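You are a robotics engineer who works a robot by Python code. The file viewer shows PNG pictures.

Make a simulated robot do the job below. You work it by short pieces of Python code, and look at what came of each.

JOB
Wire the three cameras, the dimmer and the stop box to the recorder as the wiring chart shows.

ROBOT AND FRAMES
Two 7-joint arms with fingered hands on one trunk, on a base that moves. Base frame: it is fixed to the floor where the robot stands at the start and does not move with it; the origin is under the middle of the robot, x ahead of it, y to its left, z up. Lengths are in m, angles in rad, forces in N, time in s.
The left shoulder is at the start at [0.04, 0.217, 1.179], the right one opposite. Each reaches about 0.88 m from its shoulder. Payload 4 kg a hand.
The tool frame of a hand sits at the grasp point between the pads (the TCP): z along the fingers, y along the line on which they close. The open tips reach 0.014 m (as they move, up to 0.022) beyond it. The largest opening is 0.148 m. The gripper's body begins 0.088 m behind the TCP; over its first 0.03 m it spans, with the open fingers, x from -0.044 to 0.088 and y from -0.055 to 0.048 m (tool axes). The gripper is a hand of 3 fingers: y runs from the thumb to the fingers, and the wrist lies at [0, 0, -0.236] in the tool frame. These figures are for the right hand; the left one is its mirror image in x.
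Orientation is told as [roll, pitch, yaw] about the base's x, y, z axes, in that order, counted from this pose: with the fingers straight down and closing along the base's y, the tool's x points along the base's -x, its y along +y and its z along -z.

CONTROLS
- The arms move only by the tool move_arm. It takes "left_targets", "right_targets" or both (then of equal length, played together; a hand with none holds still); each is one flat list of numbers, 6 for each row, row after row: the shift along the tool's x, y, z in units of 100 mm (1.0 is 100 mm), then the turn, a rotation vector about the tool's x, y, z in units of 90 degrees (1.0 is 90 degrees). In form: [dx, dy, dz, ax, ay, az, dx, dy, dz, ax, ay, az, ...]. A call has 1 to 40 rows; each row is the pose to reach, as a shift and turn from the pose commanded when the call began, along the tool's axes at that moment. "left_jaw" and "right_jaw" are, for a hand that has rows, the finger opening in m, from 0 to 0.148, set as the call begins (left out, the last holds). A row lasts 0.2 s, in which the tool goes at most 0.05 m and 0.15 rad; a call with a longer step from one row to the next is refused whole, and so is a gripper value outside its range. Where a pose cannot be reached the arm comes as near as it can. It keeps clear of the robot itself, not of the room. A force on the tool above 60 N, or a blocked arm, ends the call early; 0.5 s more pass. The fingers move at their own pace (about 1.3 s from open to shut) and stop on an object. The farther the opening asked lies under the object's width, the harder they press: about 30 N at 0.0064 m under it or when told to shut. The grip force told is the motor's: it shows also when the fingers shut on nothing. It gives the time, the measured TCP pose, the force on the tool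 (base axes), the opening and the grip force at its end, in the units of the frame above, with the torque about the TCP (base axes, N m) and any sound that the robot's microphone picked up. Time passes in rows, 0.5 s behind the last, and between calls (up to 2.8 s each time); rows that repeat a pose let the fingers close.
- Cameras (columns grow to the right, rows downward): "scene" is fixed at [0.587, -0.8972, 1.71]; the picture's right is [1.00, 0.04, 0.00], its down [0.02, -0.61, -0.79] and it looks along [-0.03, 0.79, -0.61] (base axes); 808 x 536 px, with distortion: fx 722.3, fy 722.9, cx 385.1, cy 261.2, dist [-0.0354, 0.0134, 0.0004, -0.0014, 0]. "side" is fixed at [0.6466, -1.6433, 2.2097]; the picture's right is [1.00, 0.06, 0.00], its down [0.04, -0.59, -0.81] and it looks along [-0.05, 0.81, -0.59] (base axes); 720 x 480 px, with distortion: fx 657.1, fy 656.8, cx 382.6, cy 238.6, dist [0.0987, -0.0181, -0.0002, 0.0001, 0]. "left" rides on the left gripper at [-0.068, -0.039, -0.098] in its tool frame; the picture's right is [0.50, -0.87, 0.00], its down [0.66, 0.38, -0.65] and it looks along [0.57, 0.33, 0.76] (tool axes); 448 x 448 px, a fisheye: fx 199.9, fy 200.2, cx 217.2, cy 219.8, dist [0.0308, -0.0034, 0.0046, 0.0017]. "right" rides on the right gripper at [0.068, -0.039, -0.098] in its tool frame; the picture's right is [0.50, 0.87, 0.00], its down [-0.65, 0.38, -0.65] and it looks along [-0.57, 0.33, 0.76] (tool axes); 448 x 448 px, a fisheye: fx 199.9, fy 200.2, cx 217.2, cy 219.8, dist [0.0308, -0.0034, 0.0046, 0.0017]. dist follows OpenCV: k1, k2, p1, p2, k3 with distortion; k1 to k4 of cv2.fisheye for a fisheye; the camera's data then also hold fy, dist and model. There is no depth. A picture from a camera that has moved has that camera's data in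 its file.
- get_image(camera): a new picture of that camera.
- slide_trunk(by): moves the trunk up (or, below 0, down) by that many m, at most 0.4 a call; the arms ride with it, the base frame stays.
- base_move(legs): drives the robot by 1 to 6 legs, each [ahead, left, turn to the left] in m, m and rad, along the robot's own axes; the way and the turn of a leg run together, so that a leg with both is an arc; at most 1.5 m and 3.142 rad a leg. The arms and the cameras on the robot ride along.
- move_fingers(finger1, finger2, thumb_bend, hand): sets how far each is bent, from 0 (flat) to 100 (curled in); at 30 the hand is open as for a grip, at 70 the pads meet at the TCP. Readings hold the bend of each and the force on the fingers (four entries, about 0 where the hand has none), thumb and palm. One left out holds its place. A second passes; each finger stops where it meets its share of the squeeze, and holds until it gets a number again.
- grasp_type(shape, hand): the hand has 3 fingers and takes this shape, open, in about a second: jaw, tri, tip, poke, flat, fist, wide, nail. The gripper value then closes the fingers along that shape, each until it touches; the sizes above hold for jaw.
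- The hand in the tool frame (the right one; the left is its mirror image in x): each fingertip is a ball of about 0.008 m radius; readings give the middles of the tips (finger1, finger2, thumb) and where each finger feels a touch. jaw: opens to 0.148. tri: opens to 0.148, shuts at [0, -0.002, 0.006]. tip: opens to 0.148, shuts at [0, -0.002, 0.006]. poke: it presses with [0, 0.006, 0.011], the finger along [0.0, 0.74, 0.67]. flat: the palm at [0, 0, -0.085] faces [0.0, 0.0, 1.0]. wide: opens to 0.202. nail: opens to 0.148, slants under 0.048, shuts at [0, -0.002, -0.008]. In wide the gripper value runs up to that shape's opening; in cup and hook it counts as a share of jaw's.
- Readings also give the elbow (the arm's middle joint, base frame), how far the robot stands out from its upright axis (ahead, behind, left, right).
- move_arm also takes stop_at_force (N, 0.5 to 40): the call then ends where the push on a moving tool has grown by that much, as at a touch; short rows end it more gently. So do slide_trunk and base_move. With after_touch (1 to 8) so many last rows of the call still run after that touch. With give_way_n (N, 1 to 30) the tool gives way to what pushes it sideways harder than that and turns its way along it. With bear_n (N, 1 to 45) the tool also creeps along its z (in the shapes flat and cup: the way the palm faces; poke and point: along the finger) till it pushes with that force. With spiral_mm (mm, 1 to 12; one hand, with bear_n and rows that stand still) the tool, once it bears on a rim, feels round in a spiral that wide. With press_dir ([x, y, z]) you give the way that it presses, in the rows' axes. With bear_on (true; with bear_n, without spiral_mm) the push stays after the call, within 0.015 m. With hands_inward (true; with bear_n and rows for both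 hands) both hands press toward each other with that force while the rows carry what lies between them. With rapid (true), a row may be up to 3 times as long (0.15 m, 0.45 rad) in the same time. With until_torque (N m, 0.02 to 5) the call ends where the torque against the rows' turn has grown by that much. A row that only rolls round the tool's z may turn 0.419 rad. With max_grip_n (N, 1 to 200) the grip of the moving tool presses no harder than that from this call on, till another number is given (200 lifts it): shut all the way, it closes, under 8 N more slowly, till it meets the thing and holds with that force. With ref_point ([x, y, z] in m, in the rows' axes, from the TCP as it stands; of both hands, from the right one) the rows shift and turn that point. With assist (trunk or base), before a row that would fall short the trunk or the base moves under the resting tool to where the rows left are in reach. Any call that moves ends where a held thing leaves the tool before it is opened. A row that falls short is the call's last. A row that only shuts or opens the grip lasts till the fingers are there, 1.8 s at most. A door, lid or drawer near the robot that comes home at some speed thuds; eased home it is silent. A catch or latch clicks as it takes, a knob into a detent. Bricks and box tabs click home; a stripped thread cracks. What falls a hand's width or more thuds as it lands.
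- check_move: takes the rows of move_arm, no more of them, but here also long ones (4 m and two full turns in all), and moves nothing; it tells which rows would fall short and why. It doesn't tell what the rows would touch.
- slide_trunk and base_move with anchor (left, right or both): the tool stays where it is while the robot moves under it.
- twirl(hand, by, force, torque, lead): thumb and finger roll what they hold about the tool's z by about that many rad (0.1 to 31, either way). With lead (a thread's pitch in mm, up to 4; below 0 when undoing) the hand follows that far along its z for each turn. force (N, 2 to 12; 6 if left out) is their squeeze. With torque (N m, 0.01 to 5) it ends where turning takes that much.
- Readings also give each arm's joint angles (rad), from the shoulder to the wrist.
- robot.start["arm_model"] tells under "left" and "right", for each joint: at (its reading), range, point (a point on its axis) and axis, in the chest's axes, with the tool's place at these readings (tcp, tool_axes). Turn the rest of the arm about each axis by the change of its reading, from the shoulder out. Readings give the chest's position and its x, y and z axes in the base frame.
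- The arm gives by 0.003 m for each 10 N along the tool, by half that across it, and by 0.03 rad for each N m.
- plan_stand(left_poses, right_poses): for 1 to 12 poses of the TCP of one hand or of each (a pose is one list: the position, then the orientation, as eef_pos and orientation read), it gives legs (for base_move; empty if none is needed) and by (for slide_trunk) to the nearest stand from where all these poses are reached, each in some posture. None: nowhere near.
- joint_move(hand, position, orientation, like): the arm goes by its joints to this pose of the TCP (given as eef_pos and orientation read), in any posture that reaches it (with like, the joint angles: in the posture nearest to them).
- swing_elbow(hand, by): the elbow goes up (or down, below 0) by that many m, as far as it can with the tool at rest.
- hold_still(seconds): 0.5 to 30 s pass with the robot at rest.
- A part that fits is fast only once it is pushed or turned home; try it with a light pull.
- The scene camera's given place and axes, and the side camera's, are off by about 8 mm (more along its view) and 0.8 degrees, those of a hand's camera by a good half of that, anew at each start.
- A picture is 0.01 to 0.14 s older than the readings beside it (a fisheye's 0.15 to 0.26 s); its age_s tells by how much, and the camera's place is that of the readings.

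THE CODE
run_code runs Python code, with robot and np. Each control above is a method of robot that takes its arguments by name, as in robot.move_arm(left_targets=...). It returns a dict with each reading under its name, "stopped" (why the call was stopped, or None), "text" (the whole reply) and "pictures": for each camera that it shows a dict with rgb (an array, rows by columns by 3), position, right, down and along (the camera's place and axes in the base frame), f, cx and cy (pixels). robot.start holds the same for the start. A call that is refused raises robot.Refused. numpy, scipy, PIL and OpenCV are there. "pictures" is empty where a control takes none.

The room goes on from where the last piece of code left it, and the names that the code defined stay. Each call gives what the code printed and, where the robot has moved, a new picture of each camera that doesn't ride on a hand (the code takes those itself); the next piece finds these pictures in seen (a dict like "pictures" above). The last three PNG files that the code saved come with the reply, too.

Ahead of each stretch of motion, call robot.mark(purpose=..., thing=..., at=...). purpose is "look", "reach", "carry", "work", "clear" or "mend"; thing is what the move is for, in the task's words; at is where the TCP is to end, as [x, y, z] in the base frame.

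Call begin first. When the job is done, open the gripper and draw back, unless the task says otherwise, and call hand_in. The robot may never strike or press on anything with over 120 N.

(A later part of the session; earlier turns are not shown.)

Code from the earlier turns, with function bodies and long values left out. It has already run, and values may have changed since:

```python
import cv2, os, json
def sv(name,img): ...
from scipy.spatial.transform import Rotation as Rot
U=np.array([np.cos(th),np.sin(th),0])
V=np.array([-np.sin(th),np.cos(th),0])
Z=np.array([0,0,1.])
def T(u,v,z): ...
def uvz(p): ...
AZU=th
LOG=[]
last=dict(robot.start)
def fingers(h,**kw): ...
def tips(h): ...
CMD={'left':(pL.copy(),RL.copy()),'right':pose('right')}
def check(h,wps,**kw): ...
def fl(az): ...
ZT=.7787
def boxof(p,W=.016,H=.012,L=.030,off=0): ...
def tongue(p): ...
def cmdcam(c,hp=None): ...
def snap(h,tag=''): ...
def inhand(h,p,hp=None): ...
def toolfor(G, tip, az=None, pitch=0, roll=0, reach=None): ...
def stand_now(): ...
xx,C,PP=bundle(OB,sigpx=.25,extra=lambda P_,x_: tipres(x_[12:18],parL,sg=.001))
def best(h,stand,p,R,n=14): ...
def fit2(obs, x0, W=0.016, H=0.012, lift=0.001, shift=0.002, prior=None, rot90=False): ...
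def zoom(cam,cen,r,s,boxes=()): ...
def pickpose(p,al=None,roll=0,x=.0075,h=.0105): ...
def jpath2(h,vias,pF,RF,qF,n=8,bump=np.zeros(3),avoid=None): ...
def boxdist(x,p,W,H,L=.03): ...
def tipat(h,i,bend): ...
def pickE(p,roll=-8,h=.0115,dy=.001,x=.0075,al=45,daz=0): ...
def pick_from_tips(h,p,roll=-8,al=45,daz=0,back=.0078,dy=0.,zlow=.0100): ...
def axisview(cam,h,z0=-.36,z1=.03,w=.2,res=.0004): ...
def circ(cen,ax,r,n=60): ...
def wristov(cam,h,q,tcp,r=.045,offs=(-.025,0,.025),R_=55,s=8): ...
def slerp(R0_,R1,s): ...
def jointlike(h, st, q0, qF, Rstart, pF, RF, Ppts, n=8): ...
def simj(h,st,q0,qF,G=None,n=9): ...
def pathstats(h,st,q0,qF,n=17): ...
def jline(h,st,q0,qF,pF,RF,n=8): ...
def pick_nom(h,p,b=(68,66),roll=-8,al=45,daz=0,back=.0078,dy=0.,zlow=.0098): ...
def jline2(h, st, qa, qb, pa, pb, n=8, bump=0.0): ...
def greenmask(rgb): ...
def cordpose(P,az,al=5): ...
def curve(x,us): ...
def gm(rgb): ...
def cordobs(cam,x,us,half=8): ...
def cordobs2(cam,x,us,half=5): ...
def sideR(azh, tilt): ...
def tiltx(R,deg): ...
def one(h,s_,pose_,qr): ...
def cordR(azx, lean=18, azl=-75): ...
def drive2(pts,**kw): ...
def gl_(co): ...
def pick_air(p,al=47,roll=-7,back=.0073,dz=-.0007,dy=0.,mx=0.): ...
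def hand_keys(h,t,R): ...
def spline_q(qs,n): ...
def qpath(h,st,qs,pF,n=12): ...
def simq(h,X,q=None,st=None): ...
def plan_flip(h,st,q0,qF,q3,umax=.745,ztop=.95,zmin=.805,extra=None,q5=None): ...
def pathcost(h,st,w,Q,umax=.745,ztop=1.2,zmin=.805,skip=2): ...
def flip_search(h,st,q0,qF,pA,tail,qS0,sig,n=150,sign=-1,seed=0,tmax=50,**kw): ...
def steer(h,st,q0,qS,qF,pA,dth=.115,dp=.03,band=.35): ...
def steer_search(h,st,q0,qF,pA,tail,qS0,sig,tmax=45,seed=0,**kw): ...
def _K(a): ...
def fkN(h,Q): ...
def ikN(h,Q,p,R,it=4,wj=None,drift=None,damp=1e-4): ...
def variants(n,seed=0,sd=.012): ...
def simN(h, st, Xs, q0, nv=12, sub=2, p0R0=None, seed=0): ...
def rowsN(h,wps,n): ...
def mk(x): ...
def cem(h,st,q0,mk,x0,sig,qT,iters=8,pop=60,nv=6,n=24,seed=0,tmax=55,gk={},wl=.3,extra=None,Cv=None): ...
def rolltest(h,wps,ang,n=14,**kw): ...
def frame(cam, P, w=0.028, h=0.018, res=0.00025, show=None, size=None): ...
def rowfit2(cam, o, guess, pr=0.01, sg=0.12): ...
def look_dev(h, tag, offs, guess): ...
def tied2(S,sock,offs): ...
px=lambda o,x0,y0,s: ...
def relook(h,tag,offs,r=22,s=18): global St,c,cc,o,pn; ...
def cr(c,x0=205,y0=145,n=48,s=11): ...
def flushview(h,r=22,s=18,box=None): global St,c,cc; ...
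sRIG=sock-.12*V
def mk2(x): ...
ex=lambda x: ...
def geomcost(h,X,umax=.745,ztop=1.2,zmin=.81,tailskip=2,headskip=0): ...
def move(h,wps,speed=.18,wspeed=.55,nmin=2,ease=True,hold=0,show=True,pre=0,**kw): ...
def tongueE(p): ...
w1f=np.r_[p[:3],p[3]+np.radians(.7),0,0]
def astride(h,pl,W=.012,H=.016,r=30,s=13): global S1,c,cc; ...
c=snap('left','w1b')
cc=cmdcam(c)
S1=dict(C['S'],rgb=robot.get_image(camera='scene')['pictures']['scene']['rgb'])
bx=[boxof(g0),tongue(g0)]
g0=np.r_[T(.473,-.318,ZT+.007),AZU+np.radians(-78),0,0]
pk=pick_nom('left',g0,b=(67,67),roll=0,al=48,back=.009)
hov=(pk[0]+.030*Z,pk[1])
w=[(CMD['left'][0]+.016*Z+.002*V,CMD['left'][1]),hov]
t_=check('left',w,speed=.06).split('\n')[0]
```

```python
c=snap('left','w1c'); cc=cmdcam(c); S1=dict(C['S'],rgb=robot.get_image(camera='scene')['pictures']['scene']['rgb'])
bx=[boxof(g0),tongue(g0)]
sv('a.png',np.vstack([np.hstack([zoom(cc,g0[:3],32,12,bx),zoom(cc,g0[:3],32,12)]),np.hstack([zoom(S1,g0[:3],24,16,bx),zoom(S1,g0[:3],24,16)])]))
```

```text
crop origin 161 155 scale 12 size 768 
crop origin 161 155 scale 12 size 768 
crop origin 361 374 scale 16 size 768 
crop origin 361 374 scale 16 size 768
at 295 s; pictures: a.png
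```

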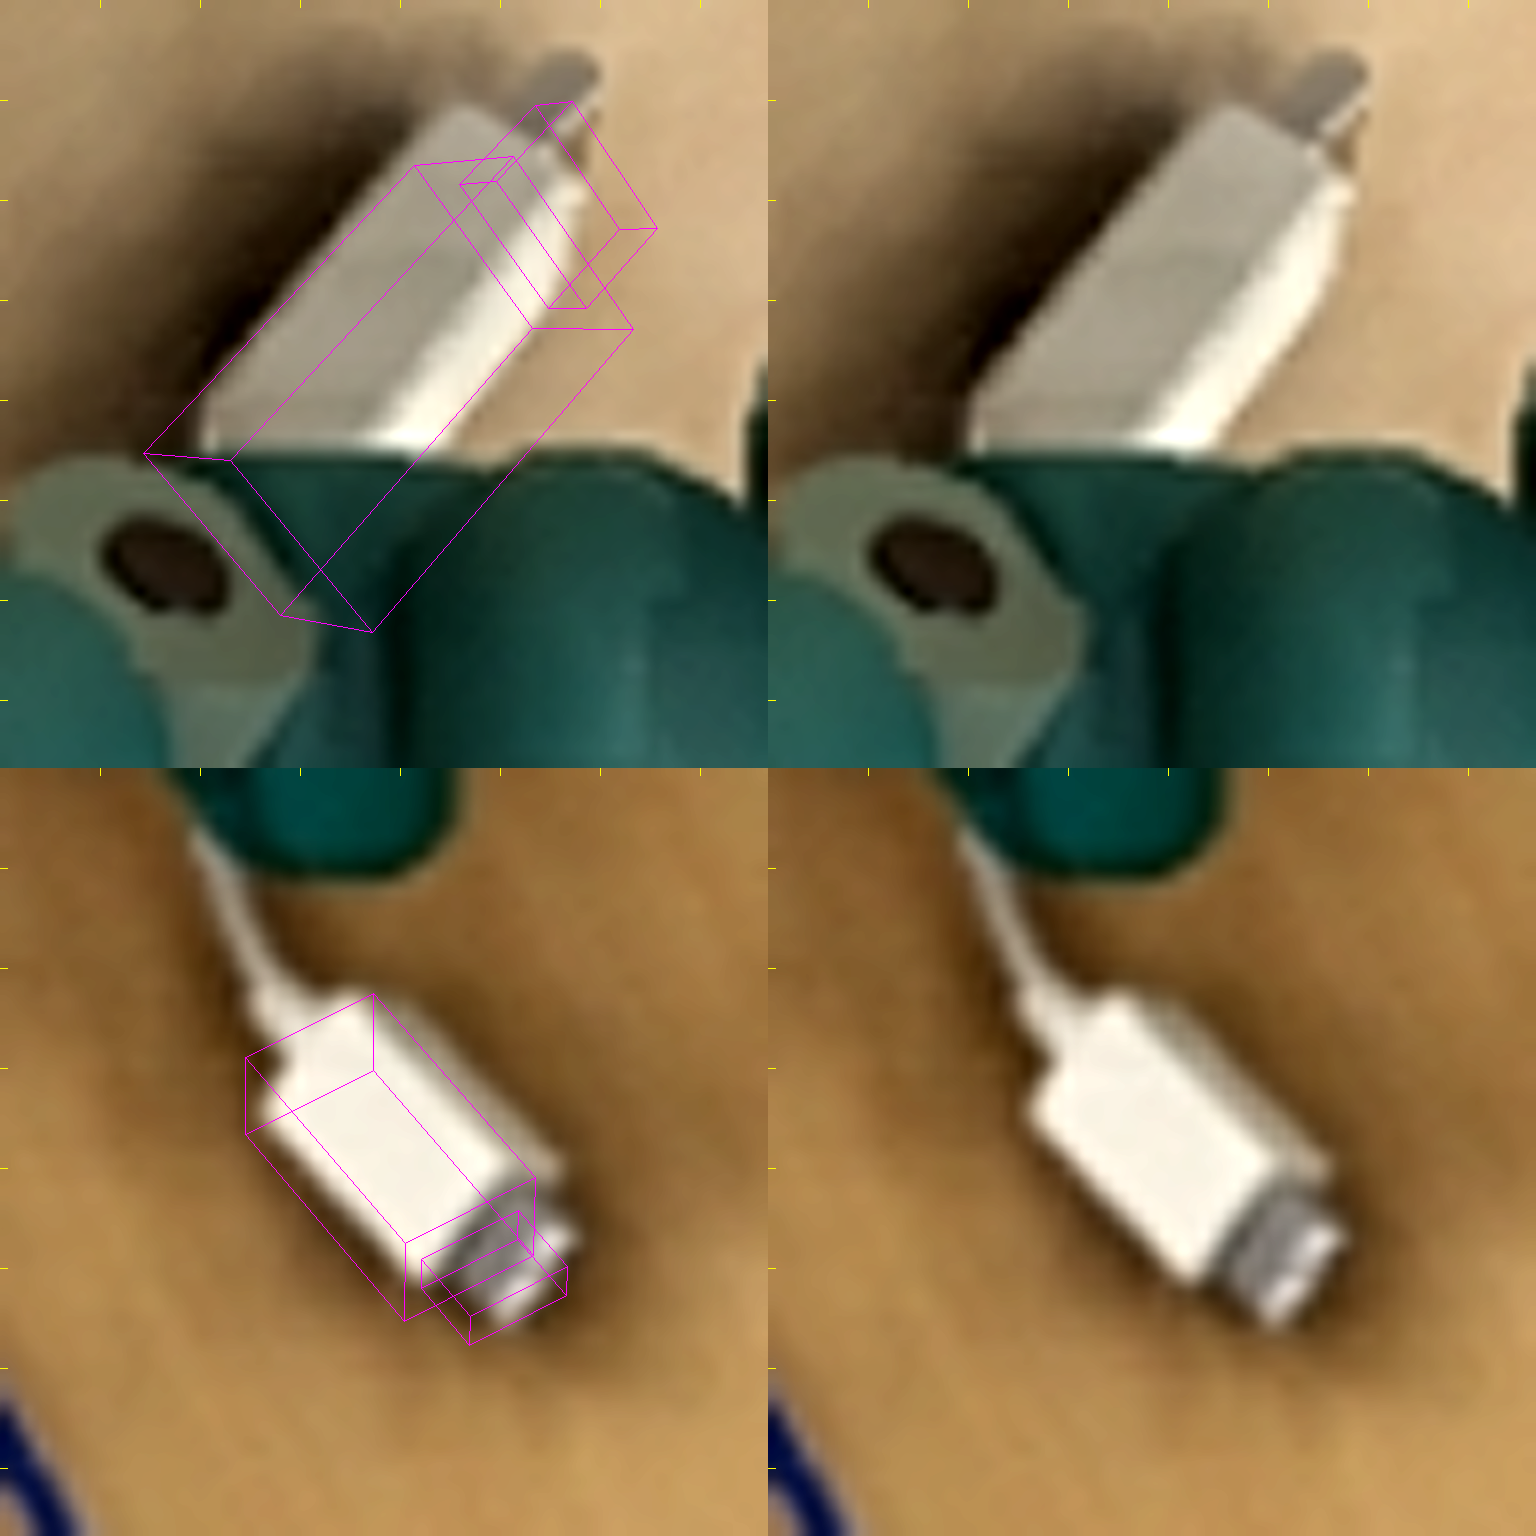

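```python
prev=None
for i,l in enumerate(LOG):
    if i>=45 and 'left_bend' in l:
        k=(tuple(l['left_bend']),)
        if k!=prev: print(i,l['clock'],l['left_shape'],l['left_bend'],l['left_finger forces'][:2],l['left_finger forces'][4],(np.array(l['left_fingertips'])*1000).round(1).tolist(),'z',uvz(np.array(l['left_eef_pos']))[2])
        prev=k
```

```text
45 109.2 fingers [89.0, 65.0, 72.0] [0.6, 5.6] 5.0 [[15.3, -8.9, -23.8], [17.4, 12.5, -0.3], [-0.3, 0.3, -4.4]] z 0.8017
46 110.0 fingers [88.0, 69.0, 56.0] [3.5, 3.3] 0.1 [[13.7, -8.0, -22.5], [13.4, 11.9, -3.6], [0.4, -27.2, -1.8]] z 0.8015
49 117.9 fingers [88.0, 56.0, 58.0] [0.0, 2.7] 0.0 [[14.1, -8.2, -23.3], [29.1, 17.6, 6.6], [-0.5, -24.9, -0.2]] z 0.8042
50 120.0 fingers [88.0, 54.0, 57.0] [0.0, 0.0] 0.0 [[14.1, -8.2, -23.3], [31.7, 17.6, 6.4], [-0.4, -24.8, -0.7]] z 0.9121
51 125.0 fingers [88.0, 55.0, 57.0] [0.0, 0.1] 0.1 [[14.1, -8.2, -23.3], [31.7, 17.6, 6.4], [-0.4, -24.8, -0.7]] z 0.8857
52 127.2 jaw [65.0, 65.0, 65.0] [0.0, 0.0] 0.0 [[-15.3, 9.3, 6.2], [14.9, 9.4, 6.3], [-0.4, -19.2, 6.3]] z 0.8287
53 128.8 jaw [65.0, 65.0, 64.0] [0.1, 0.0] 0.1 [[-15.3, 9.3, 6.2], [14.9, 9.4, 6.3], [0.8, -18.2, 6.3]] z 0.803
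54 129.9 fingers [70.0, 70.0, 64.0] [13.7, 13.6] 0.0 [[-8.0, 3.3, 5.6], [9.3, 4.0, 4.5], [0.8, -18.2, 6.3]] z 0.8031
55 131.5 fingers [70.0, 69.0, 64.0] [13.8, 13.9] 0.0 [[-8.2, 6.0, 5.3], [8.8, 5.7, 5.6], [0.8, -18.2, 6.3]] z 0.8419
59 138.8 fingers [69.0, 69.0, 64.0] [13.3, 13.5] 0.0 [[-7.6, 7.2, 4.9], [7.9, 6.8, 5.3], [0.8, -18.2, 6.3]] z 0.8425
60 140.6 fingers [69.0, 68.0, 64.0] [17.2, 13.7] 0.0 [[-7.8, 8.7, 5.8], [8.3, 9.3, 6.1], [0.8, -18.2, 6.3]] z 0.8411
61 142.5 fingers [68.0, 68.0, 64.0] [20.3, 15.9] 0.0 [[-7.5, 10.6, 5.5], [7.8, 11.4, 6.2], [0.8, -18.2, 6.3]] z 0.8449
62 144.4 fingers [67.0, 67.0, 64.0] [17.5, 19.6] 0.0 [[-7.9, 11.9, 5.8], [7.5, 11.9, 6.3], [0.8, -18.2, 6.3]] z 0.8483
64 147.8 fingers [69.0, 69.0, 64.0] [11.8, 13.0] 0.0 [[-7.5, 6.7, 5.6], [8.4, 6.8, 5.2], [0.8, -18.2, 6.3]] z 0.844
65 148.7 jaw [62.0, 63.0, 62.0] [0.1, 0.0] 0.0 [[-19.7, 11.8, 6.7], [18.6, 10.6, 6.3], [0.0, -21.2, 6.3]] z 0.8426
66 150.1 jaw [63.0, 63.0, 62.0] [0.1, 0.1] 0.0 [[-18.7, 10.0, 5.9], [18.6, 10.6, 6.3], [0.0, -21.2, 6.3]] z 0.9147
69 160.3 jaw [65.0, 65.0, 64.0] [0.1, 0.0] 0.0 [[-16.0, 9.2, 6.0], [16.1, 9.0, 5.7], [-0.7, -18.6, 5.7]] z 0.8256
70 162.5 jaw [65.0, 64.0, 64.0] [1.9, 0.0] 0.0 [[-15.4, 8.3, 5.7], [16.1, 9.0, 5.7], [-0.7, -18.6, 5.7]] z 0.8004
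72 164.3 fingers [67.0, 73.0, 64.0] [8.0, 12.1] 0.0 [[-13.1, 1.6, 5.9], [1.7, 3.2, 2.3], [-0.7, -18.6, 5.7]] z 0.7991
73 165.8 fingers [74.0, 74.0, 64.0] [0.1, 0.0] 0.0 [[1.5, 6.1, 1.6], [4.1, -6.0, 0.3], [-0.5, -19.2, 6.3]] z 0.7993
75 168.0 fingers [68.0, 67.0, 64.0] [0.0, 0.0] 0.0 [[-9.5, 6.0, 6.0], [11.7, 6.2, 5.9], [-0.5, -19.2, 6.3]] z 0.8168
76 168.9 fingers [68.0, 65.0, 64.0] [0.0, 0.0] 0.0 [[-9.5, 6.0, 6.0], [15.4, 8.2, 5.6], [-0.5, -19.2, 6.3]] z 0.8168
77 170.9 fingers [68.0, 64.0, 64.0] [0.0, 0.5] 0.1 [[-9.5, 6.0, 6.0], [15.6, 9.5, 5.7], [-0.5, -19.2, 6.3]] z 0.7989
78 172.3 fingers [68.0, 67.0, 64.0] [0.0, 0.1] 0.0 [[-9.5, 6.0, 6.0], [12.0, 5.7, 6.3], [-0.5, -19.2, 6.3]] z 0.7988
79 173.3 fingers [69.0, 67.0, 64.0] [2.7, 1.0] 0.1 [[-10.1, 5.0, 4.8], [11.9, 7.0, 5.6], [-0.5, -19.2, 6.3]] z 0.7979
80 174.4 fingers [70.0, 70.0, 64.0] [5.5, 6.3] 0.1 [[-9.1, 2.5, 4.1], [7.9, 1.9, 5.0], [-0.5, -19.2, 6.3]] z 0.7977
87 190.0 fingers [69.0, 69.0, 64.0] [7.8, 8.8] 0.0 [[-8.3, 6.9, 5.5], [8.9, 6.6, 4.7], [-0.5, -19.2, 6.3]] z 0.8347
88 192.3 fingers [67.0, 68.0, 64.0] [14.4, 12.8] 0.0 [[-9.3, 11.5, 5.9], [8.2, 10.3, 5.8], [-0.5, -19.2, 6.3]] z 0.8328
89 194.0 fingers [70.0, 70.0, 64.0] [3.9, 5.3] 0.1 [[-8.7, 3.8, 4.6], [8.9, 3.3, 4.5], [-0.5, -19.2, 6.3]] z 0.8355
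90 195.0 jaw [62.0, 62.0, 63.0] [0.0, 0.1] 0.0 [[-19.4, 10.8, 5.8], [18.9, 11.0, 6.7], [0.5, -21.4, 6.7]] z 0.835
91 197.1 jaw [63.0, 63.0, 63.0] [0.0, 0.0] 0.0 [[-19.4, 10.8, 5.8], [18.9, 11.0, 6.7], [0.5, -21.4, 6.7]] z 0.8944
92 203.0 jaw [64.0, 64.0, 65.0] [0.0, 0.1] 0.1 [[-16.2, 9.5, 6.1], [16.5, 9.1, 5.9], [-0.2, -17.9, 6.2]] z 0.8251
93 204.6 fingers [68.0, 66.0, 65.0] [0.1, 0.1] 0.1 [[-9.6, 6.2, 5.4], [12.5, 7.3, 5.8], [-0.2, -17.9, 6.2]] z 0.8239
95 207.1 fingers [69.0, 66.0, 65.0] [2.1, 0.0] 0.0 [[-9.0, 4.2, 6.4], [12.5, 7.3, 5.8], [-0.2, -17.9, 6.2]] z 0.7989
96 208.2 fingers [68.0, 72.0, 65.0] [8.7, 9.7] 0.1 [[-13.0, 2.3, 6.7], [2.8, 2.5, 2.8], [0.9, -19.3, 5.9]] z 0.7971
97 209.5 fingers [78.0, 72.0, 65.0] [0.1, 0.0] 0.0 [[3.8, -6.3, -4.5], [2.6, 6.0, 3.2], [0.9, -19.3, 5.9]] z 0.8272
98 212.4 jaw [62.0, 62.0, 63.0] [0.0, 0.0] 0.1 [[-19.6, 11.7, 6.0], [19.5, 11.5, 6.7], [-0.2, -23.0, 5.9]] z 0.8229
99 214.3 jaw [62.0, 62.0, 62.0] [3.2, 2.8] 3.4 [[-19.6, 11.7, 6.0], [19.9, 10.5, 5.5], [-0.2, -21.9, 4.7]] z 0.7949
100 216.0 jaw [68.0, 68.0, 70.0] [4.7, 2.2] 4.1 [[-9.2, 4.9, 7.8], [9.5, 4.7, 8.0], [0.4, -8.1, 7.8]] z 0.7965
101 219.0 jaw [72.0, 70.0, 70.0] [0.0, 0.0] 0.1 [[-2.3, 4.2, 5.4], [6.5, 1.8, 6.5], [-0.3, -2.9, 5.5]] z 0.8228
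107 244.1 jaw [60.0, 60.0, 61.0] [0.1, 0.1] 0.1 [[-21.2, 13.1, 5.9], [22.2, 12.7, 6.2], [0.0, -26.3, 6.1]] z 0.8049
108 245.5 jaw [61.0, 61.0, 61.0] [0.0, 0.0] 0.1 [[-22.5, 11.7, 6.0], [21.1, 12.3, 7.0], [-0.3, -25.3, 6.2]] z 0.8569
109 250.1 jaw [64.0, 65.0, 64.0] [0.0, 0.0] 0.0 [[-15.5, 10.1, 5.9], [16.3, 10.5, 4.9], [0.9, -19.3, 6.4]] z 0.8208
110 251.0 fingers [67.0, 67.0, 64.0] [0.1, 0.0] 0.0 [[-10.8, 7.6, 5.8], [12.1, 6.5, 6.0], [0.9, -19.3, 6.4]] z 0.821
112 254.1 fingers [65.0, 67.0, 64.0] [1.0, 0.1] 0.1 [[-15.2, 7.4, 7.1], [12.1, 6.5, 6.0], [0.9, -19.3, 6.4]] z 0.8003
113 255.3 fingers [67.0, 67.0, 64.0] [0.1, 0.0] 0.0 [[-12.2, 6.9, 6.6], [12.1, 6.5, 6.0], [0.9, -19.3, 6.4]] z 0.8
114 256.4 fingers [70.0, 70.0, 64.0] [12.7, 13.8] 1.0 [[-7.2, 2.1, 4.4], [9.0, 2.9, 4.7], [0.7, -19.5, 5.7]] z 0.8001
116 262.8 fingers [71.0, 70.0, 64.0] [12.5, 13.8] 1.1 [[-7.8, 2.4, 4.0], [8.4, 1.8, 4.9], [0.7, -19.5, 5.7]] z 0.8675
121 272.1 fingers [71.0, 69.0, 64.0] [12.1, 13.0] 0.8 [[-7.6, 3.7, 3.7], [9.2, 3.7, 5.9], [0.7, -19.5, 5.7]] z 0.8357
122 274.2 fingers [70.0, 70.0, 64.0] [11.8, 13.1] 1.1 [[-7.9, 3.5, 5.5], [7.8, 4.2, 5.4], [0.7, -19.5, 5.7]] z 0.8348
123 276.7 fingers [69.0, 70.0, 64.0] [16.9, 20.1] 0.0 [[-8.1, 5.2, 4.8], [7.4, 6.2, 4.9], [0.2, -19.7, 6.7]] z 0.8351
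124 279.2 fingers [71.0, 73.0, 63.0] [0.1, 7.7] 3.9 [[-4.9, 6.1, 3.7], [2.4, -0.5, 3.2], [0.0, -22.0, 7.3]] z 0.8341
125 286.3 jaw [63.0, 63.0, 63.0] [0.0, 0.0] 0.1 [[-16.7, 9.9, 5.7], [16.5, 9.9, 5.5], [0.1, -20.6, 6.6]] z 0.8291
126 287.2 fingers [67.0, 67.0, 63.0] [0.1, 0.0] 0.0 [[-12.9, 7.1, 6.4], [12.1, 7.8, 5.9], [0.1, -20.6, 6.6]] z 0.8292
129 291.3 fingers [71.0, 70.0, 63.0] [11.7, 12.0] 0.1 [[-6.3, 3.1, 4.2], [10.8, 0.0, 4.8], [0.1, -20.6, 6.6]] z 0.7983
130 294.7 fingers [72.0, 79.0, 63.0] [0.1, 0.1] 0.0 [[-3.5, 5.1, 2.7], [-8.5, -6.9, -6.1], [-0.6, -22.0, 5.9]] z 0.8286
at 295 s; pictures: none, as the robot has not moved
```

```python
oh=px({'fLb':(456,102),'fLt':(583,188),'fRt':(565,275),'rLb':(203,405)},161,155,12)
os_=px({'fLt':(514,388),'fRt':(422,518),'rRt':(260,340),'rLt':(356,222),'fLb':(562,396),'TLt':(556,452),'TRt':(492,545)},361,374,16)
p=fit2([(cc,oh,.4),(S1,os_,.35)],np.r_[g0[:3]+.003*Z,AZU+np.radians(-72),0,.7])
bx=[boxof(p),tongue(p)]
sv('a.png',np.hstack([zoom(cc,g0[:3],32,12,bx),zoom(S1,g0[:3],24,16,bx)]))
fingers('left',finger1=66,finger2=66,thumb_bend=61); print(last['left_fingertips'])
```

```text
centre [ 0.4764 -0.3187  0.7871] az -75.0 pitch -0.0 roll 49.8 rms 1.66 sd [0.2 0.6 0.8] [0.5 0.9 1.3] shift [-1.2  1.3 -0.1]
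crop origin 161 155 scale 12 size 768 
crop origin 361 374 scale 16 size 768 
bend [66.0, 66.0, 61.0] rho [0.015  0.0145 0.0243] z [0.0057 0.0066 0.0064] ff [0.1, 0.0, 0.0, 0.0, 0.0, 0.0] w 0.0197 gf 0.1 {'left_touch': [[-0.0012, 0.0016, 0.0068], [0.006, 0.0009, 0.0071], None]}
[[-0.0127, 0.0079, 0.0057], [0.013, 0.0064, 0.0066], [-0.0001, -0.0243, 0.0064]]
at 296 s; pictures: scene, side, a.png
```

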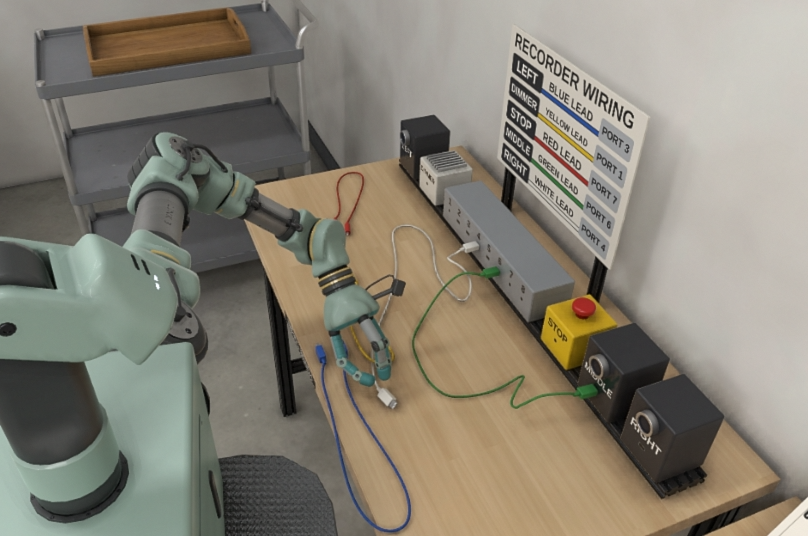

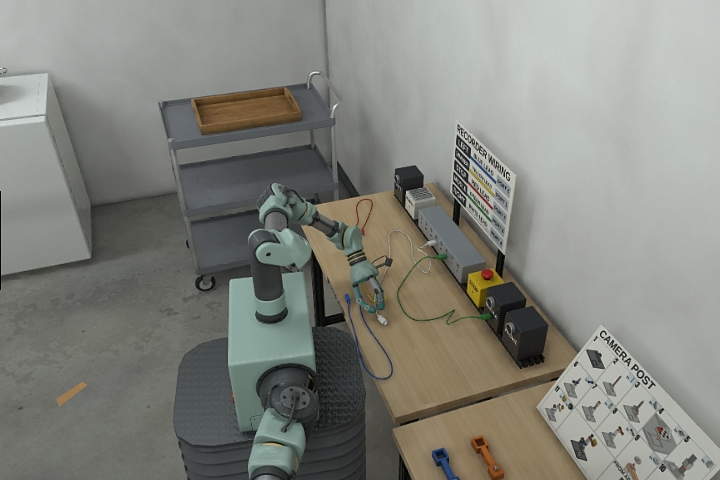

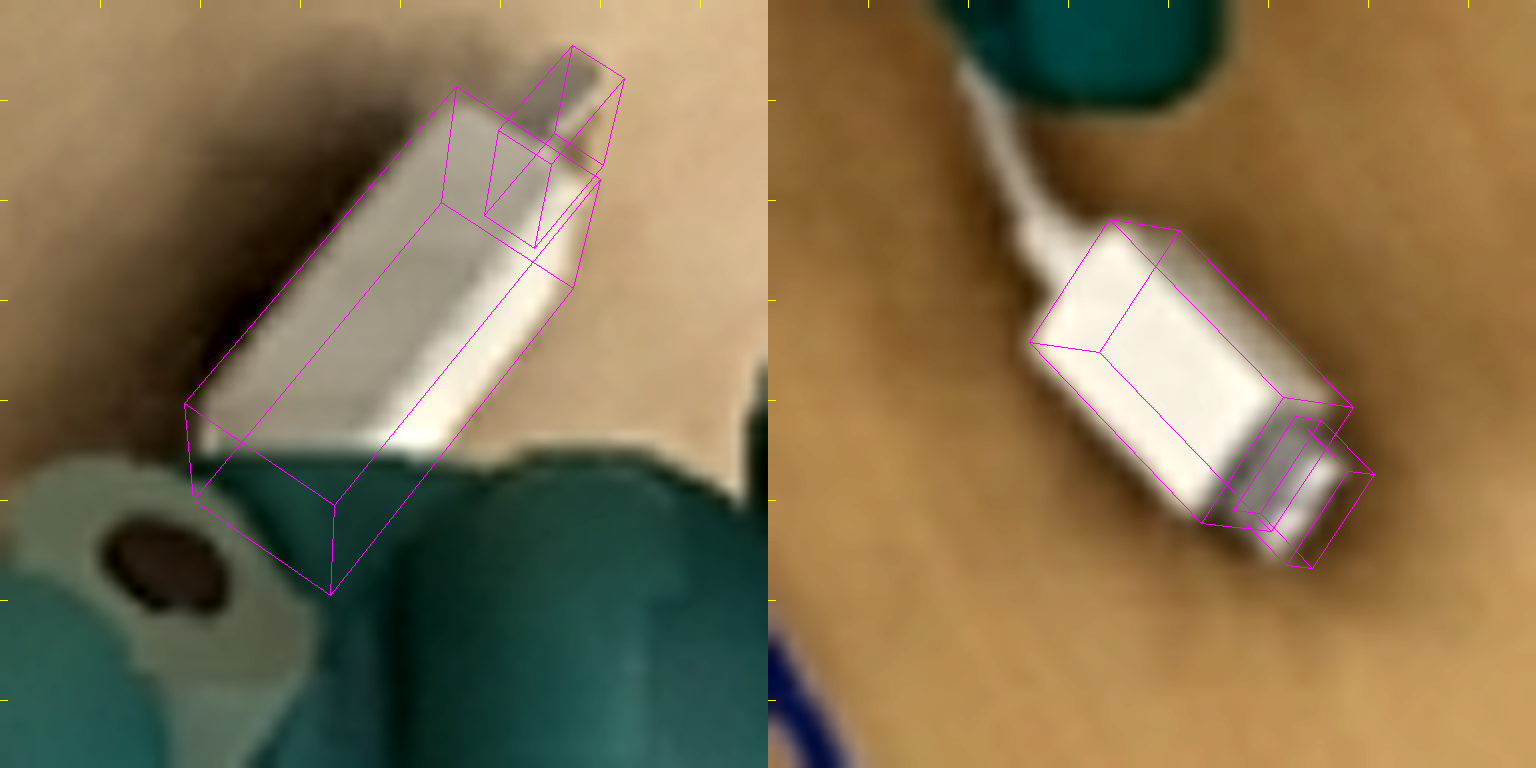

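```python
w1f=p.copy(); w1f[:3]+=T(-.0003,.0005,0)
pk=pick_nom('left',w1f,b=(66,66),roll=0,al=48,back=.008,zlow=.0084); print(uvz(pk[0]),uvz(pk[0]-CMD['left'][0]))
r=move('left',[(pk[0]+.012*Z,pk[1]),pk],speed=.035,hold=3,max_grip_n=15); tips('left')
```

```text
[ 0.4701 -0.2959  0.7968] [ 0.0021 -0.0015 -0.0306]
t 297.2 left uvz [ 0.4707 -0.2953  0.7991] F [ 0.5 -0.2  0.4] w 0.0197 gf 0.1 q [ 0.79  1.57 -1.57  1.58 -0.6   0.93 -2.28]
  rows 8 err mm [0.6 0.6 2.3] rot [-0.002 -0.001  0.001]
bend [66.0, 66.0, 61.0] rho [0.015  0.0145 0.0243] z [0.0057 0.0066 0.0057] ff [0.1, 0.1, 0.1, 0.0, 0.1, 0.0] w 0.0197 gf 0.1 {'left_touch': [[-0.0012, 0.0016, 0.0068], [0.006, 0.0009, 0.0071], None]}
at 297 s; pictures: scene, side
```

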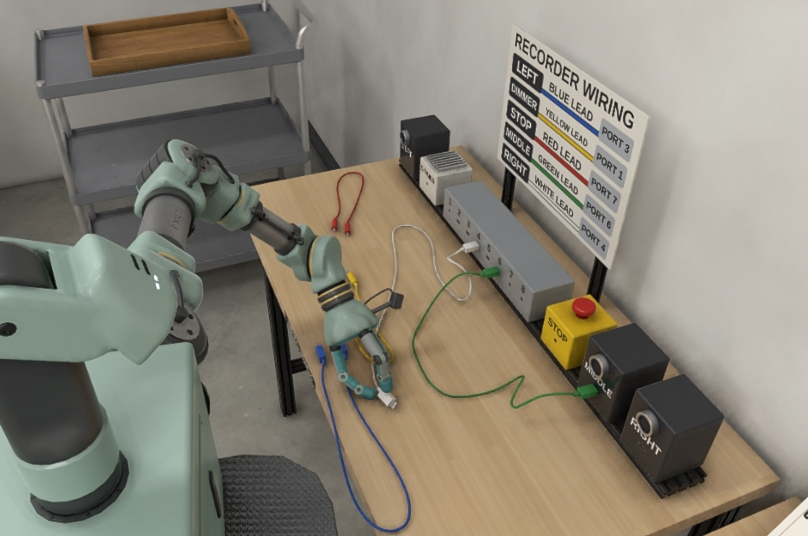

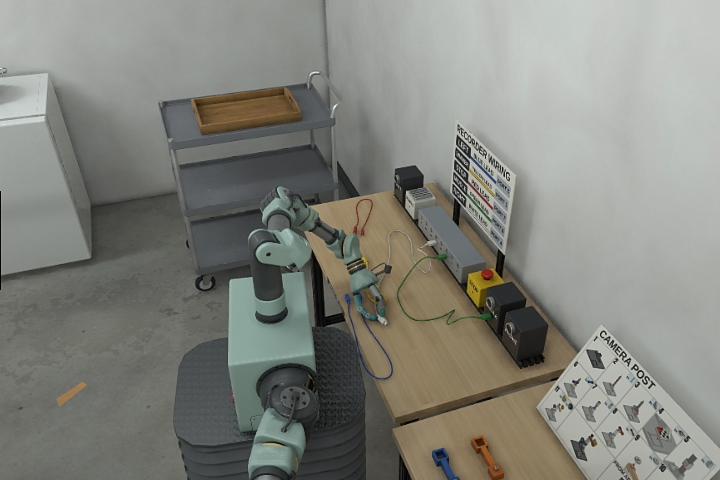

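```python
astride('left',w1f,.016,.012)
```

```text
tips in plug frame (measured) [[-24.6, 10.4, -8.8], [-22.9, -5.7, 11.2], [-3.1, 20.7, 16.3]]
crop origin 175 174 scale 13 size 780 
crop origin 175 174 scale 13 size 780 
crop origin 351 361 scale 13 size 780 
crop origin 351 361 scale 13 size 780
at 297 s; pictures: a.png
```

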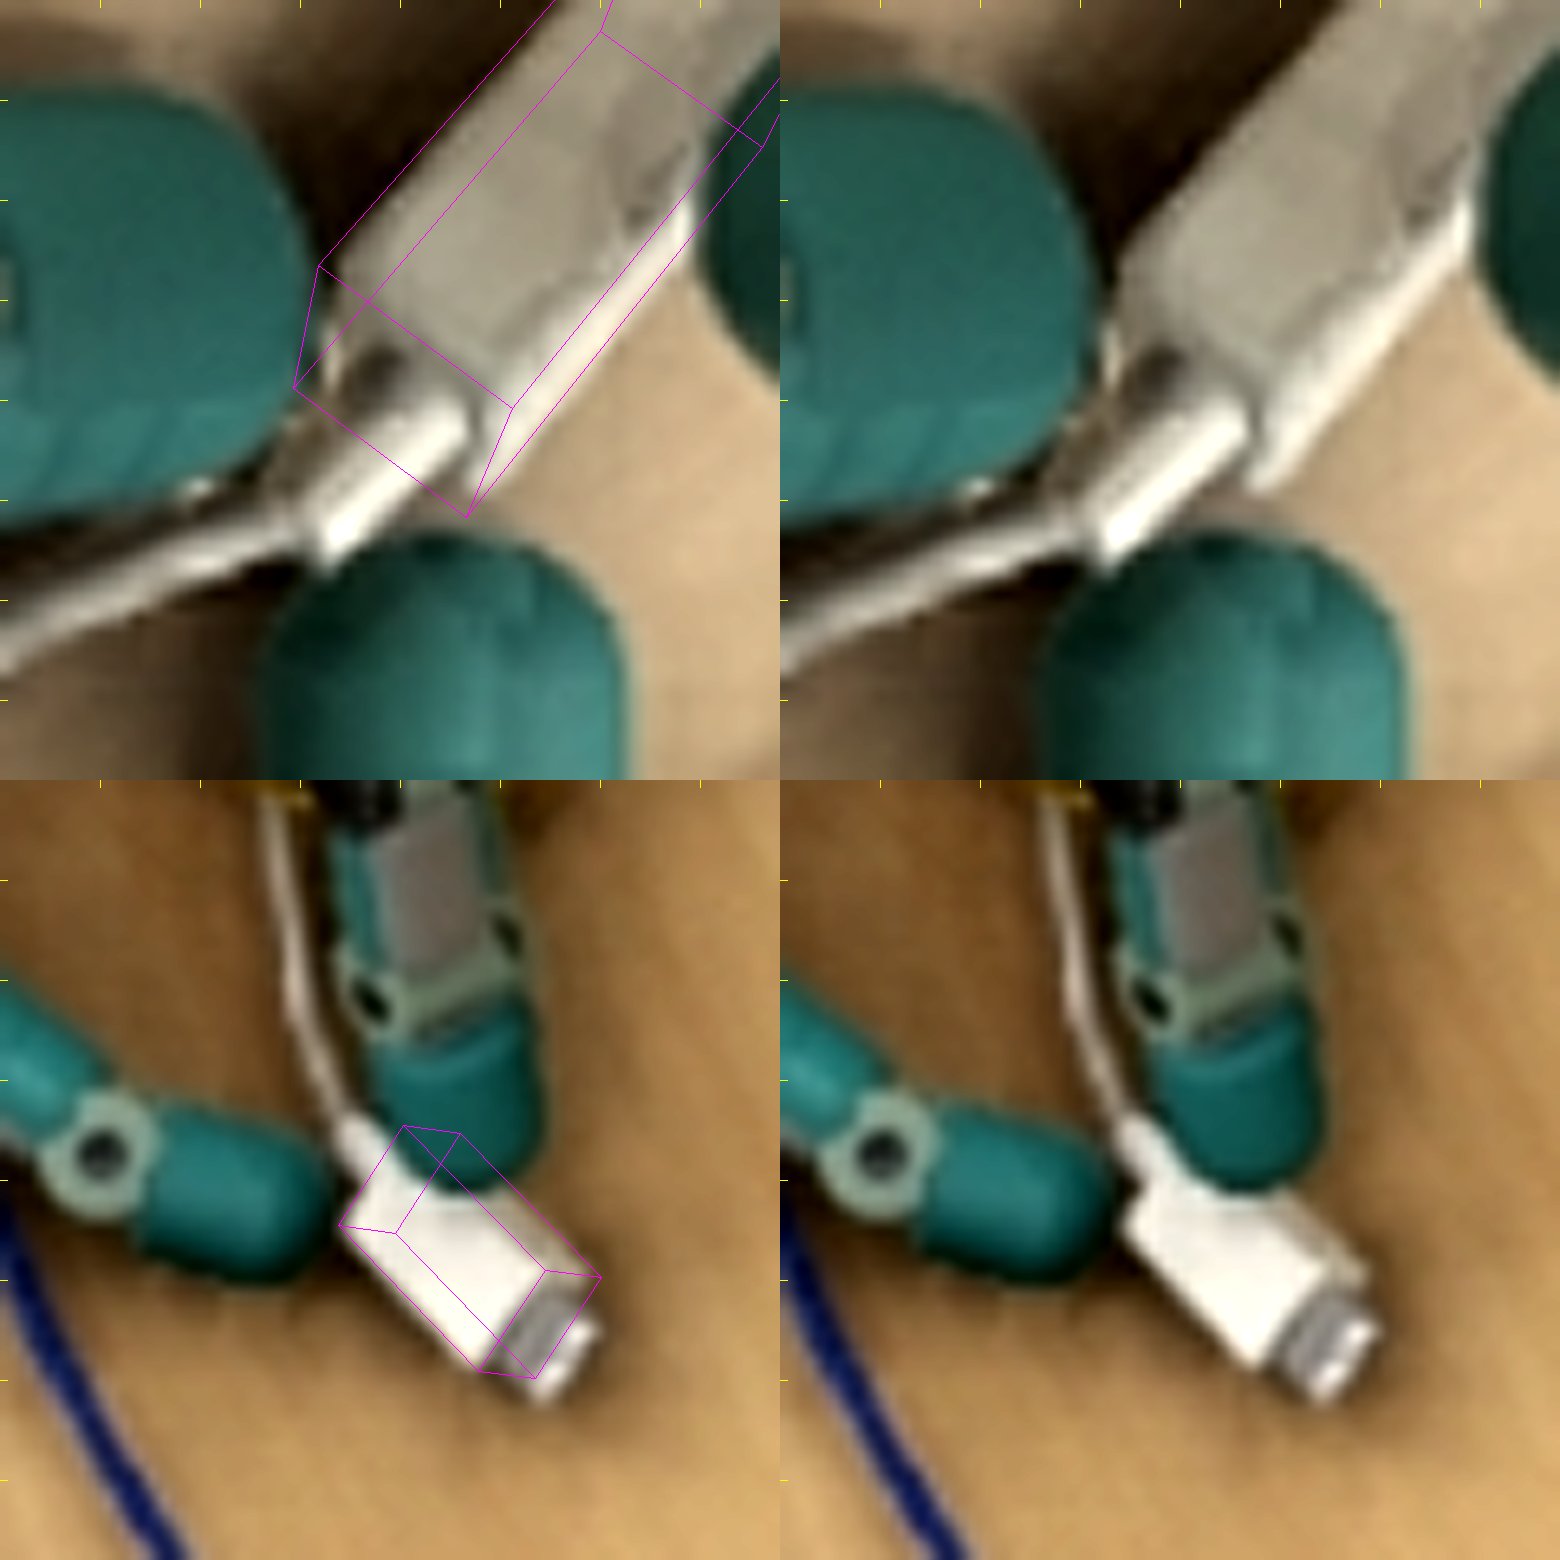

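```python
fingers('left',finger1=70,finger2=70); print(last['left_fingertips'])
```

```text
bend [68.0, 69.0, 61.0] rho [0.0103 0.0094 0.0242] z [0.007  0.0061 0.0055] ff [4.1, 4.9, 0.0, 0.0, 0.0, 0.0] w 0.0145 gf 4.5 {'left_touch': [[-0.003, 0.0027, 0.0084], [0.0031, 0.0027, 0.0078], None]}
[[-0.0091, 0.0048, 0.007], [0.0089, 0.0029, 0.0061], [-0.0002, -0.0242, 0.0055]]
at 298 s; pictures: scene, side
```

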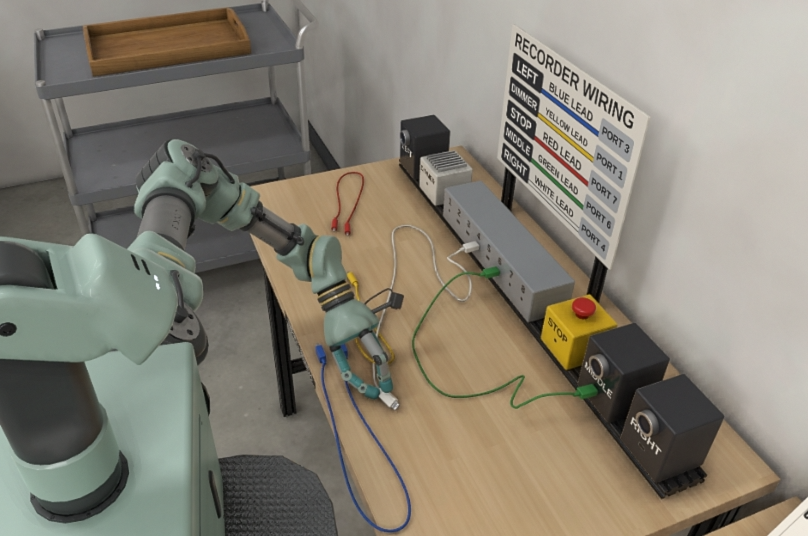

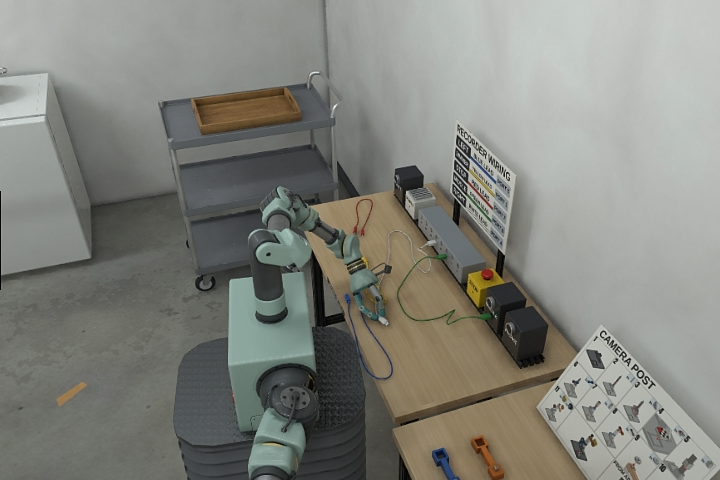

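```python
astride('left',w1f,.016,.012)
```

```text
tips in plug frame (measured) [[-21.5, 9.3, -5.1], [-20.8, -0.7, 10.0], [-3.2, 20.9, 16.3]]
crop origin 175 174 scale 13 size 780 
crop origin 175 174 scale 13 size 780 
crop origin 351 361 scale 13 size 780 
crop origin 351 361 scale 13 size 780
at 298 s; pictures: a.png
```

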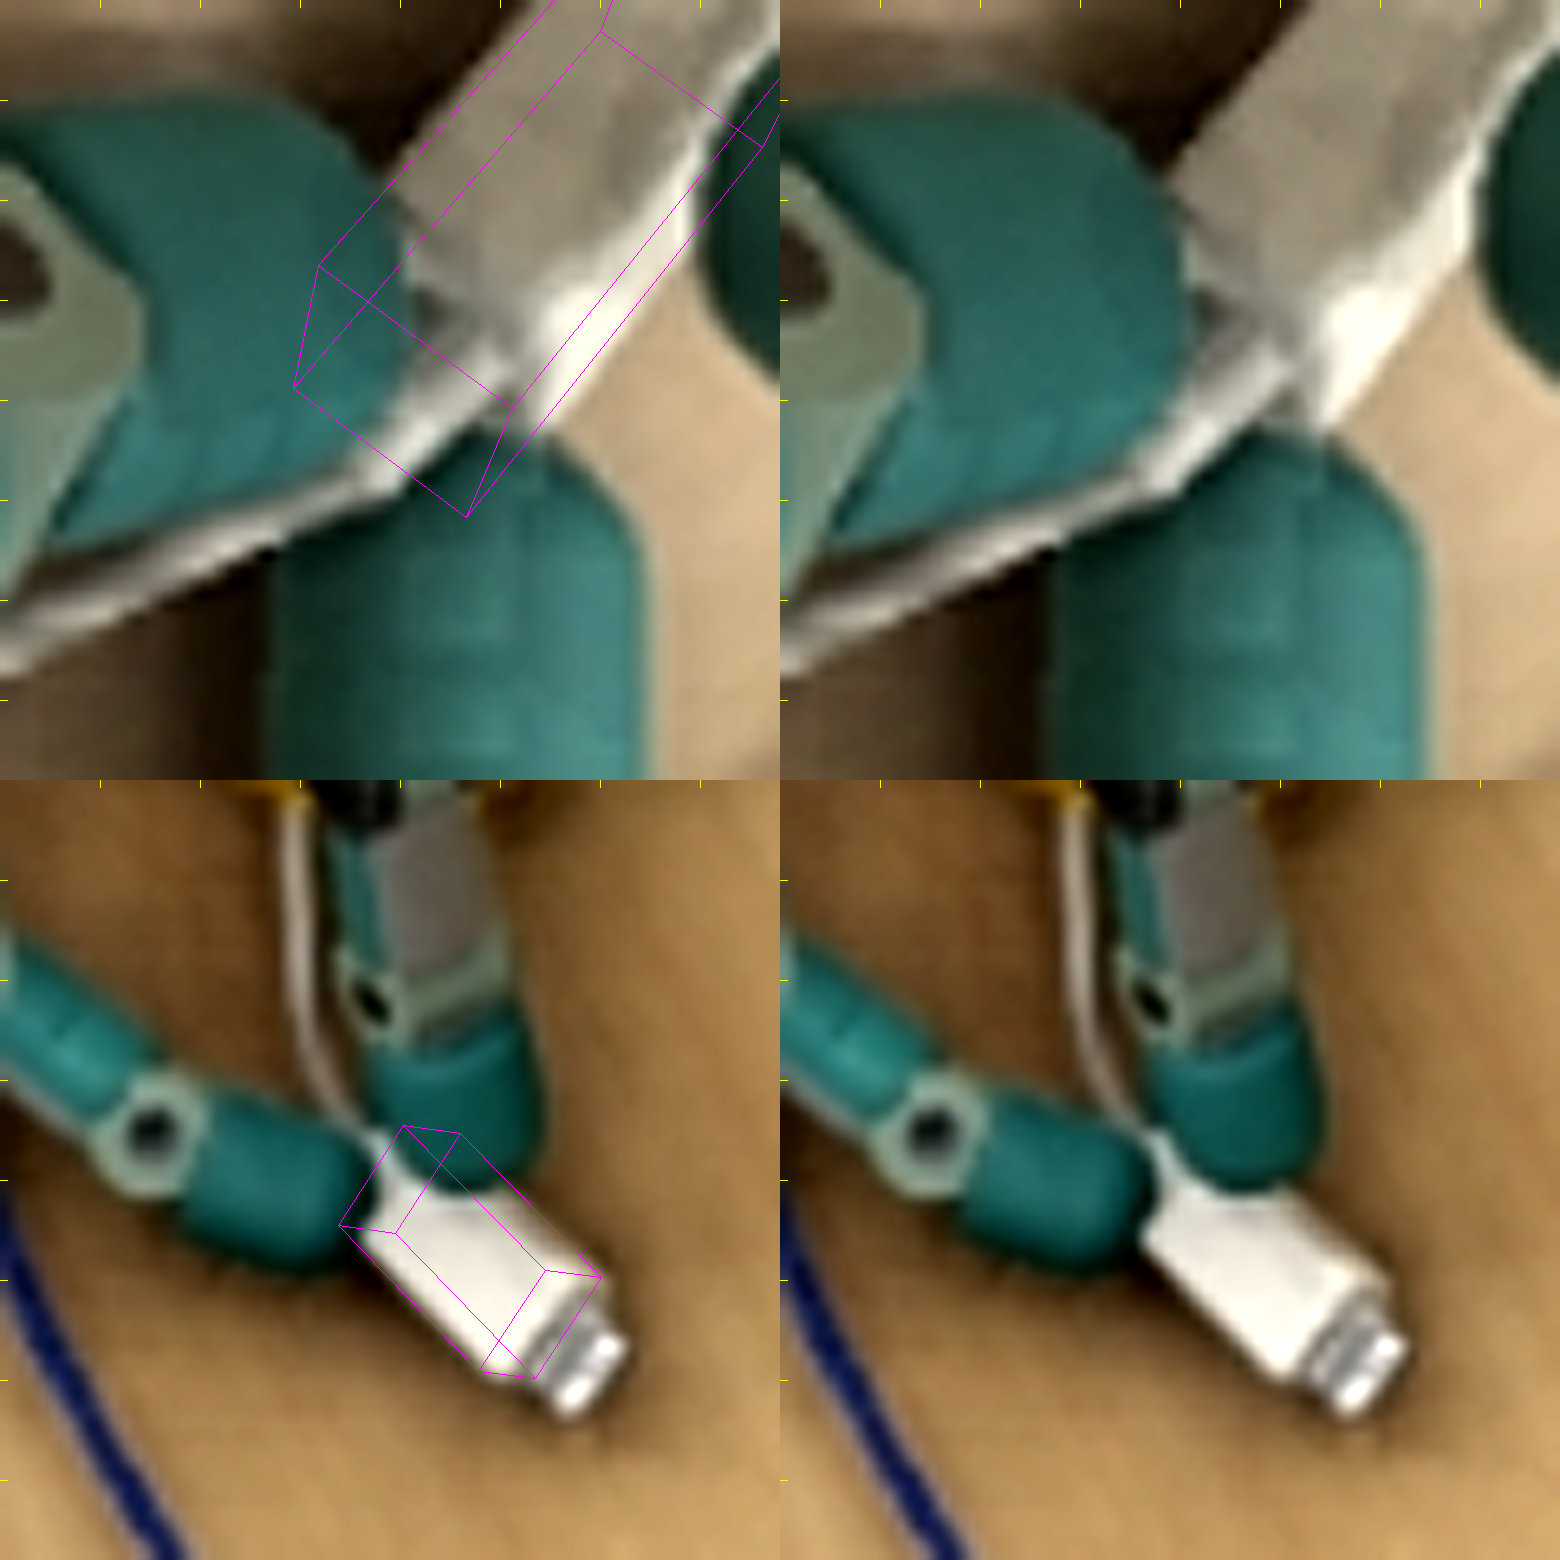

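```python
fingers('left',finger1=71,finger2=71); print(last['left_fingertips'])
st=stand_now(); q0=np.array(last['left_joint angles'])
pg=w1f.copy(); pg[:3]+=fl(w1f[3])[0]*.003+.003*Z; pg[5]=np.radians(46); G=inhand('left',pg); print(G)
sock=sRIG.copy(); pi=toolfor(G,sock-.022*U); print(uvz(pi[0]),uvz(pi[0]-.236*pi[1][:,2]),'cam',uvz(toolfor(G,sock+.012*U)[0]+pi[1]@[-.068,-.039,-.098]))
print(best('left',st,*pi,n=30))
```

```text
bend [69.0, 69.0, 61.0] rho [0.01   0.0105 0.0242] z [0.0061 0.0061 0.0055] ff [5.9, 6.7, 0.1, 0.0, 0.0, 0.0] w 0.0161 gf 5.8 {'left_touch': [[-0.0023, 0.0052, 0.0073], [0.0028, 0.0055, 0.0074], None]}
[[-0.0086, 0.0051, 0.0061], [0.0095, 0.0044, 0.0061], [-0.0002, -0.0242, 0.0055]]
(array([ 0.    , -0.0125,  0.0239]), array([[-0.    , -0.6947,  0.7193],
       [-0.6691, -0.5346, -0.5162],
       [ 0.7431, -0.4813, -0.4648]]))
[ 0.7069 -0.5761  0.84  ] [ 0.5315 -0.4625  0.9497] cam [ 0.6941 -0.4608  0.8568]
{-1: (np.float64(0.74), [0.86, 0.9, -1.3, 1.77, 0.33, -0.59, -0.97]), 1: (np.float64(0.2), [1.38, 0.87, -2.07, 1.77, 2.66, 0.63, 2.71])}
at 299 s; pictures: scene, side
```

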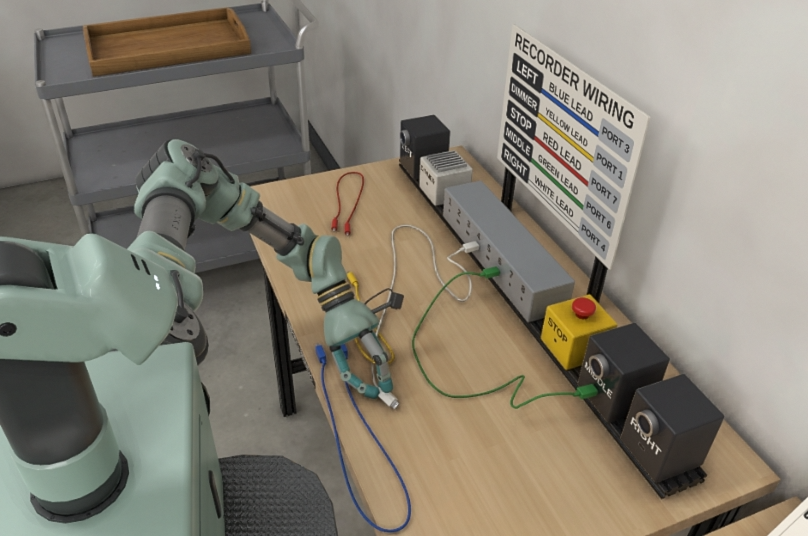

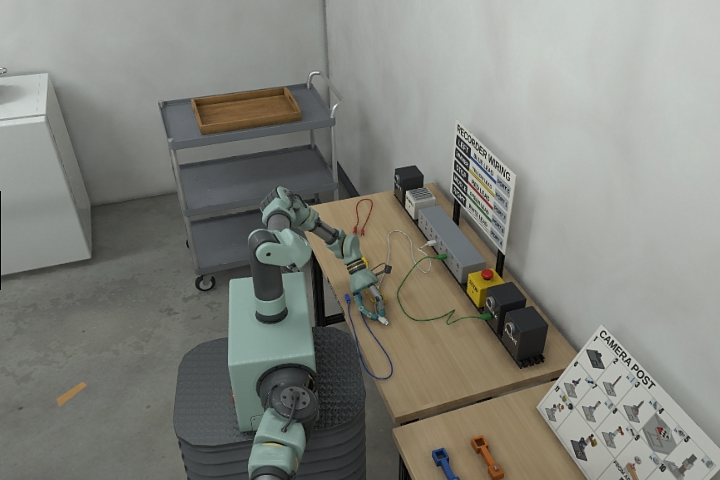

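```python
h='left'; p0,R0_=CMD[h]; pi=toolfor(G,sock-.026*U)
lift=(p0+.03*Z+.004*fl(w1f[3])[0],R0_); pA=(pi[0]-.025*U+.012*Z+.004*V,slerp(R0_,pi[1],.96))
def mk3(x):
    w=[lift]
    for k,s in enumerate((.3,.7)):
        w.append((T(*x[6*k:6*k+3]),Rot.from_rotvec(T(*x[6*k+3:6*k+6])).as_matrix()@slerp(R0_,pi[1],s)))
    return w+[pA,pi]
ex=lambda x:30*(max(0,.865-x[2])+max(0,.875-x[8]))
qT=np.array([0.86,1.0,-1.35,1.77,0.3,-0.6,-0.97])
x0=np.array([.52,-.38,.875,0,0,0,.62,-.51,.88,0,0,0])
xw,mu,Cv=cem(h,st,q0,mk3,x0,np.array([.02,.02,.015,.15,.15,.15]*2),qT,iters=20,pop=50,nv=10,n=20,extra=ex,gk=dict(headskip=3,tailskip=3,zmin=.80),tmax=40)
print(xw.round(3))
X,tt=rowsN(h,mk3(xw),20); H,E=simN(h,st,X[None],q0,nv=30,seed=99); print(H[0,0,::4].round(2),H[0,0,-1].round(2)); print((H[0,:,-1,5]<0).mean(),E.max())
print(check(h,mk3(xw),speed=.13,wspeed=.5).split('\n')[0])
for a in (-3.6,2.9): print(a,rolltest(h,mk3(xw),a,n=12,speed=.13,wspeed=.5))
```

```text
19 best 1.18 flip 1.00 step 0.08 L 3.0 popflip 1.00
[ 0.522 -0.382  0.866  0.    -0.079 -0.043  0.629 -0.517  0.877 -0.052 -0.027  0.066]
[[ 0.8   1.59 -1.57  1.6  -0.62  0.94 -2.26]
 [ 0.83  1.63 -1.52  1.67 -0.68  0.93 -2.15]
 [ 0.84  1.63 -1.5   1.76 -0.62  0.82 -1.98]
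 [ 0.85  1.6  -1.49  1.86 -0.43  0.6  -1.81]
 [ 0.86  1.54 -1.48  1.94 -0.3   0.37 -1.62]
 [ 0.89  1.45 -1.48  2.   -0.18  0.11 -1.41]
 [ 0.91  1.33 -1.47  2.03 -0.03 -0.14 -1.24]
 [ 0.91  1.2  -1.43  2.03  0.11 -0.38 -1.09]
 [ 0.91  1.07 -1.4   1.99  0.23 -0.58 -0.95]
 [ 0.9   0.97 -1.37  1.91  0.28 -0.66 -0.88]] [ 0.9   0.93 -1.36  1.83  0.28 -0.64 -0.86]
1.0 0.00031878645357605583
every row is in reach
17 rows + 12 x -0.30
-3.6 every row is in reach
17 rows + 12 x 0.24
2.9 every row is in reach
at 299 s; pictures: scene, side
```

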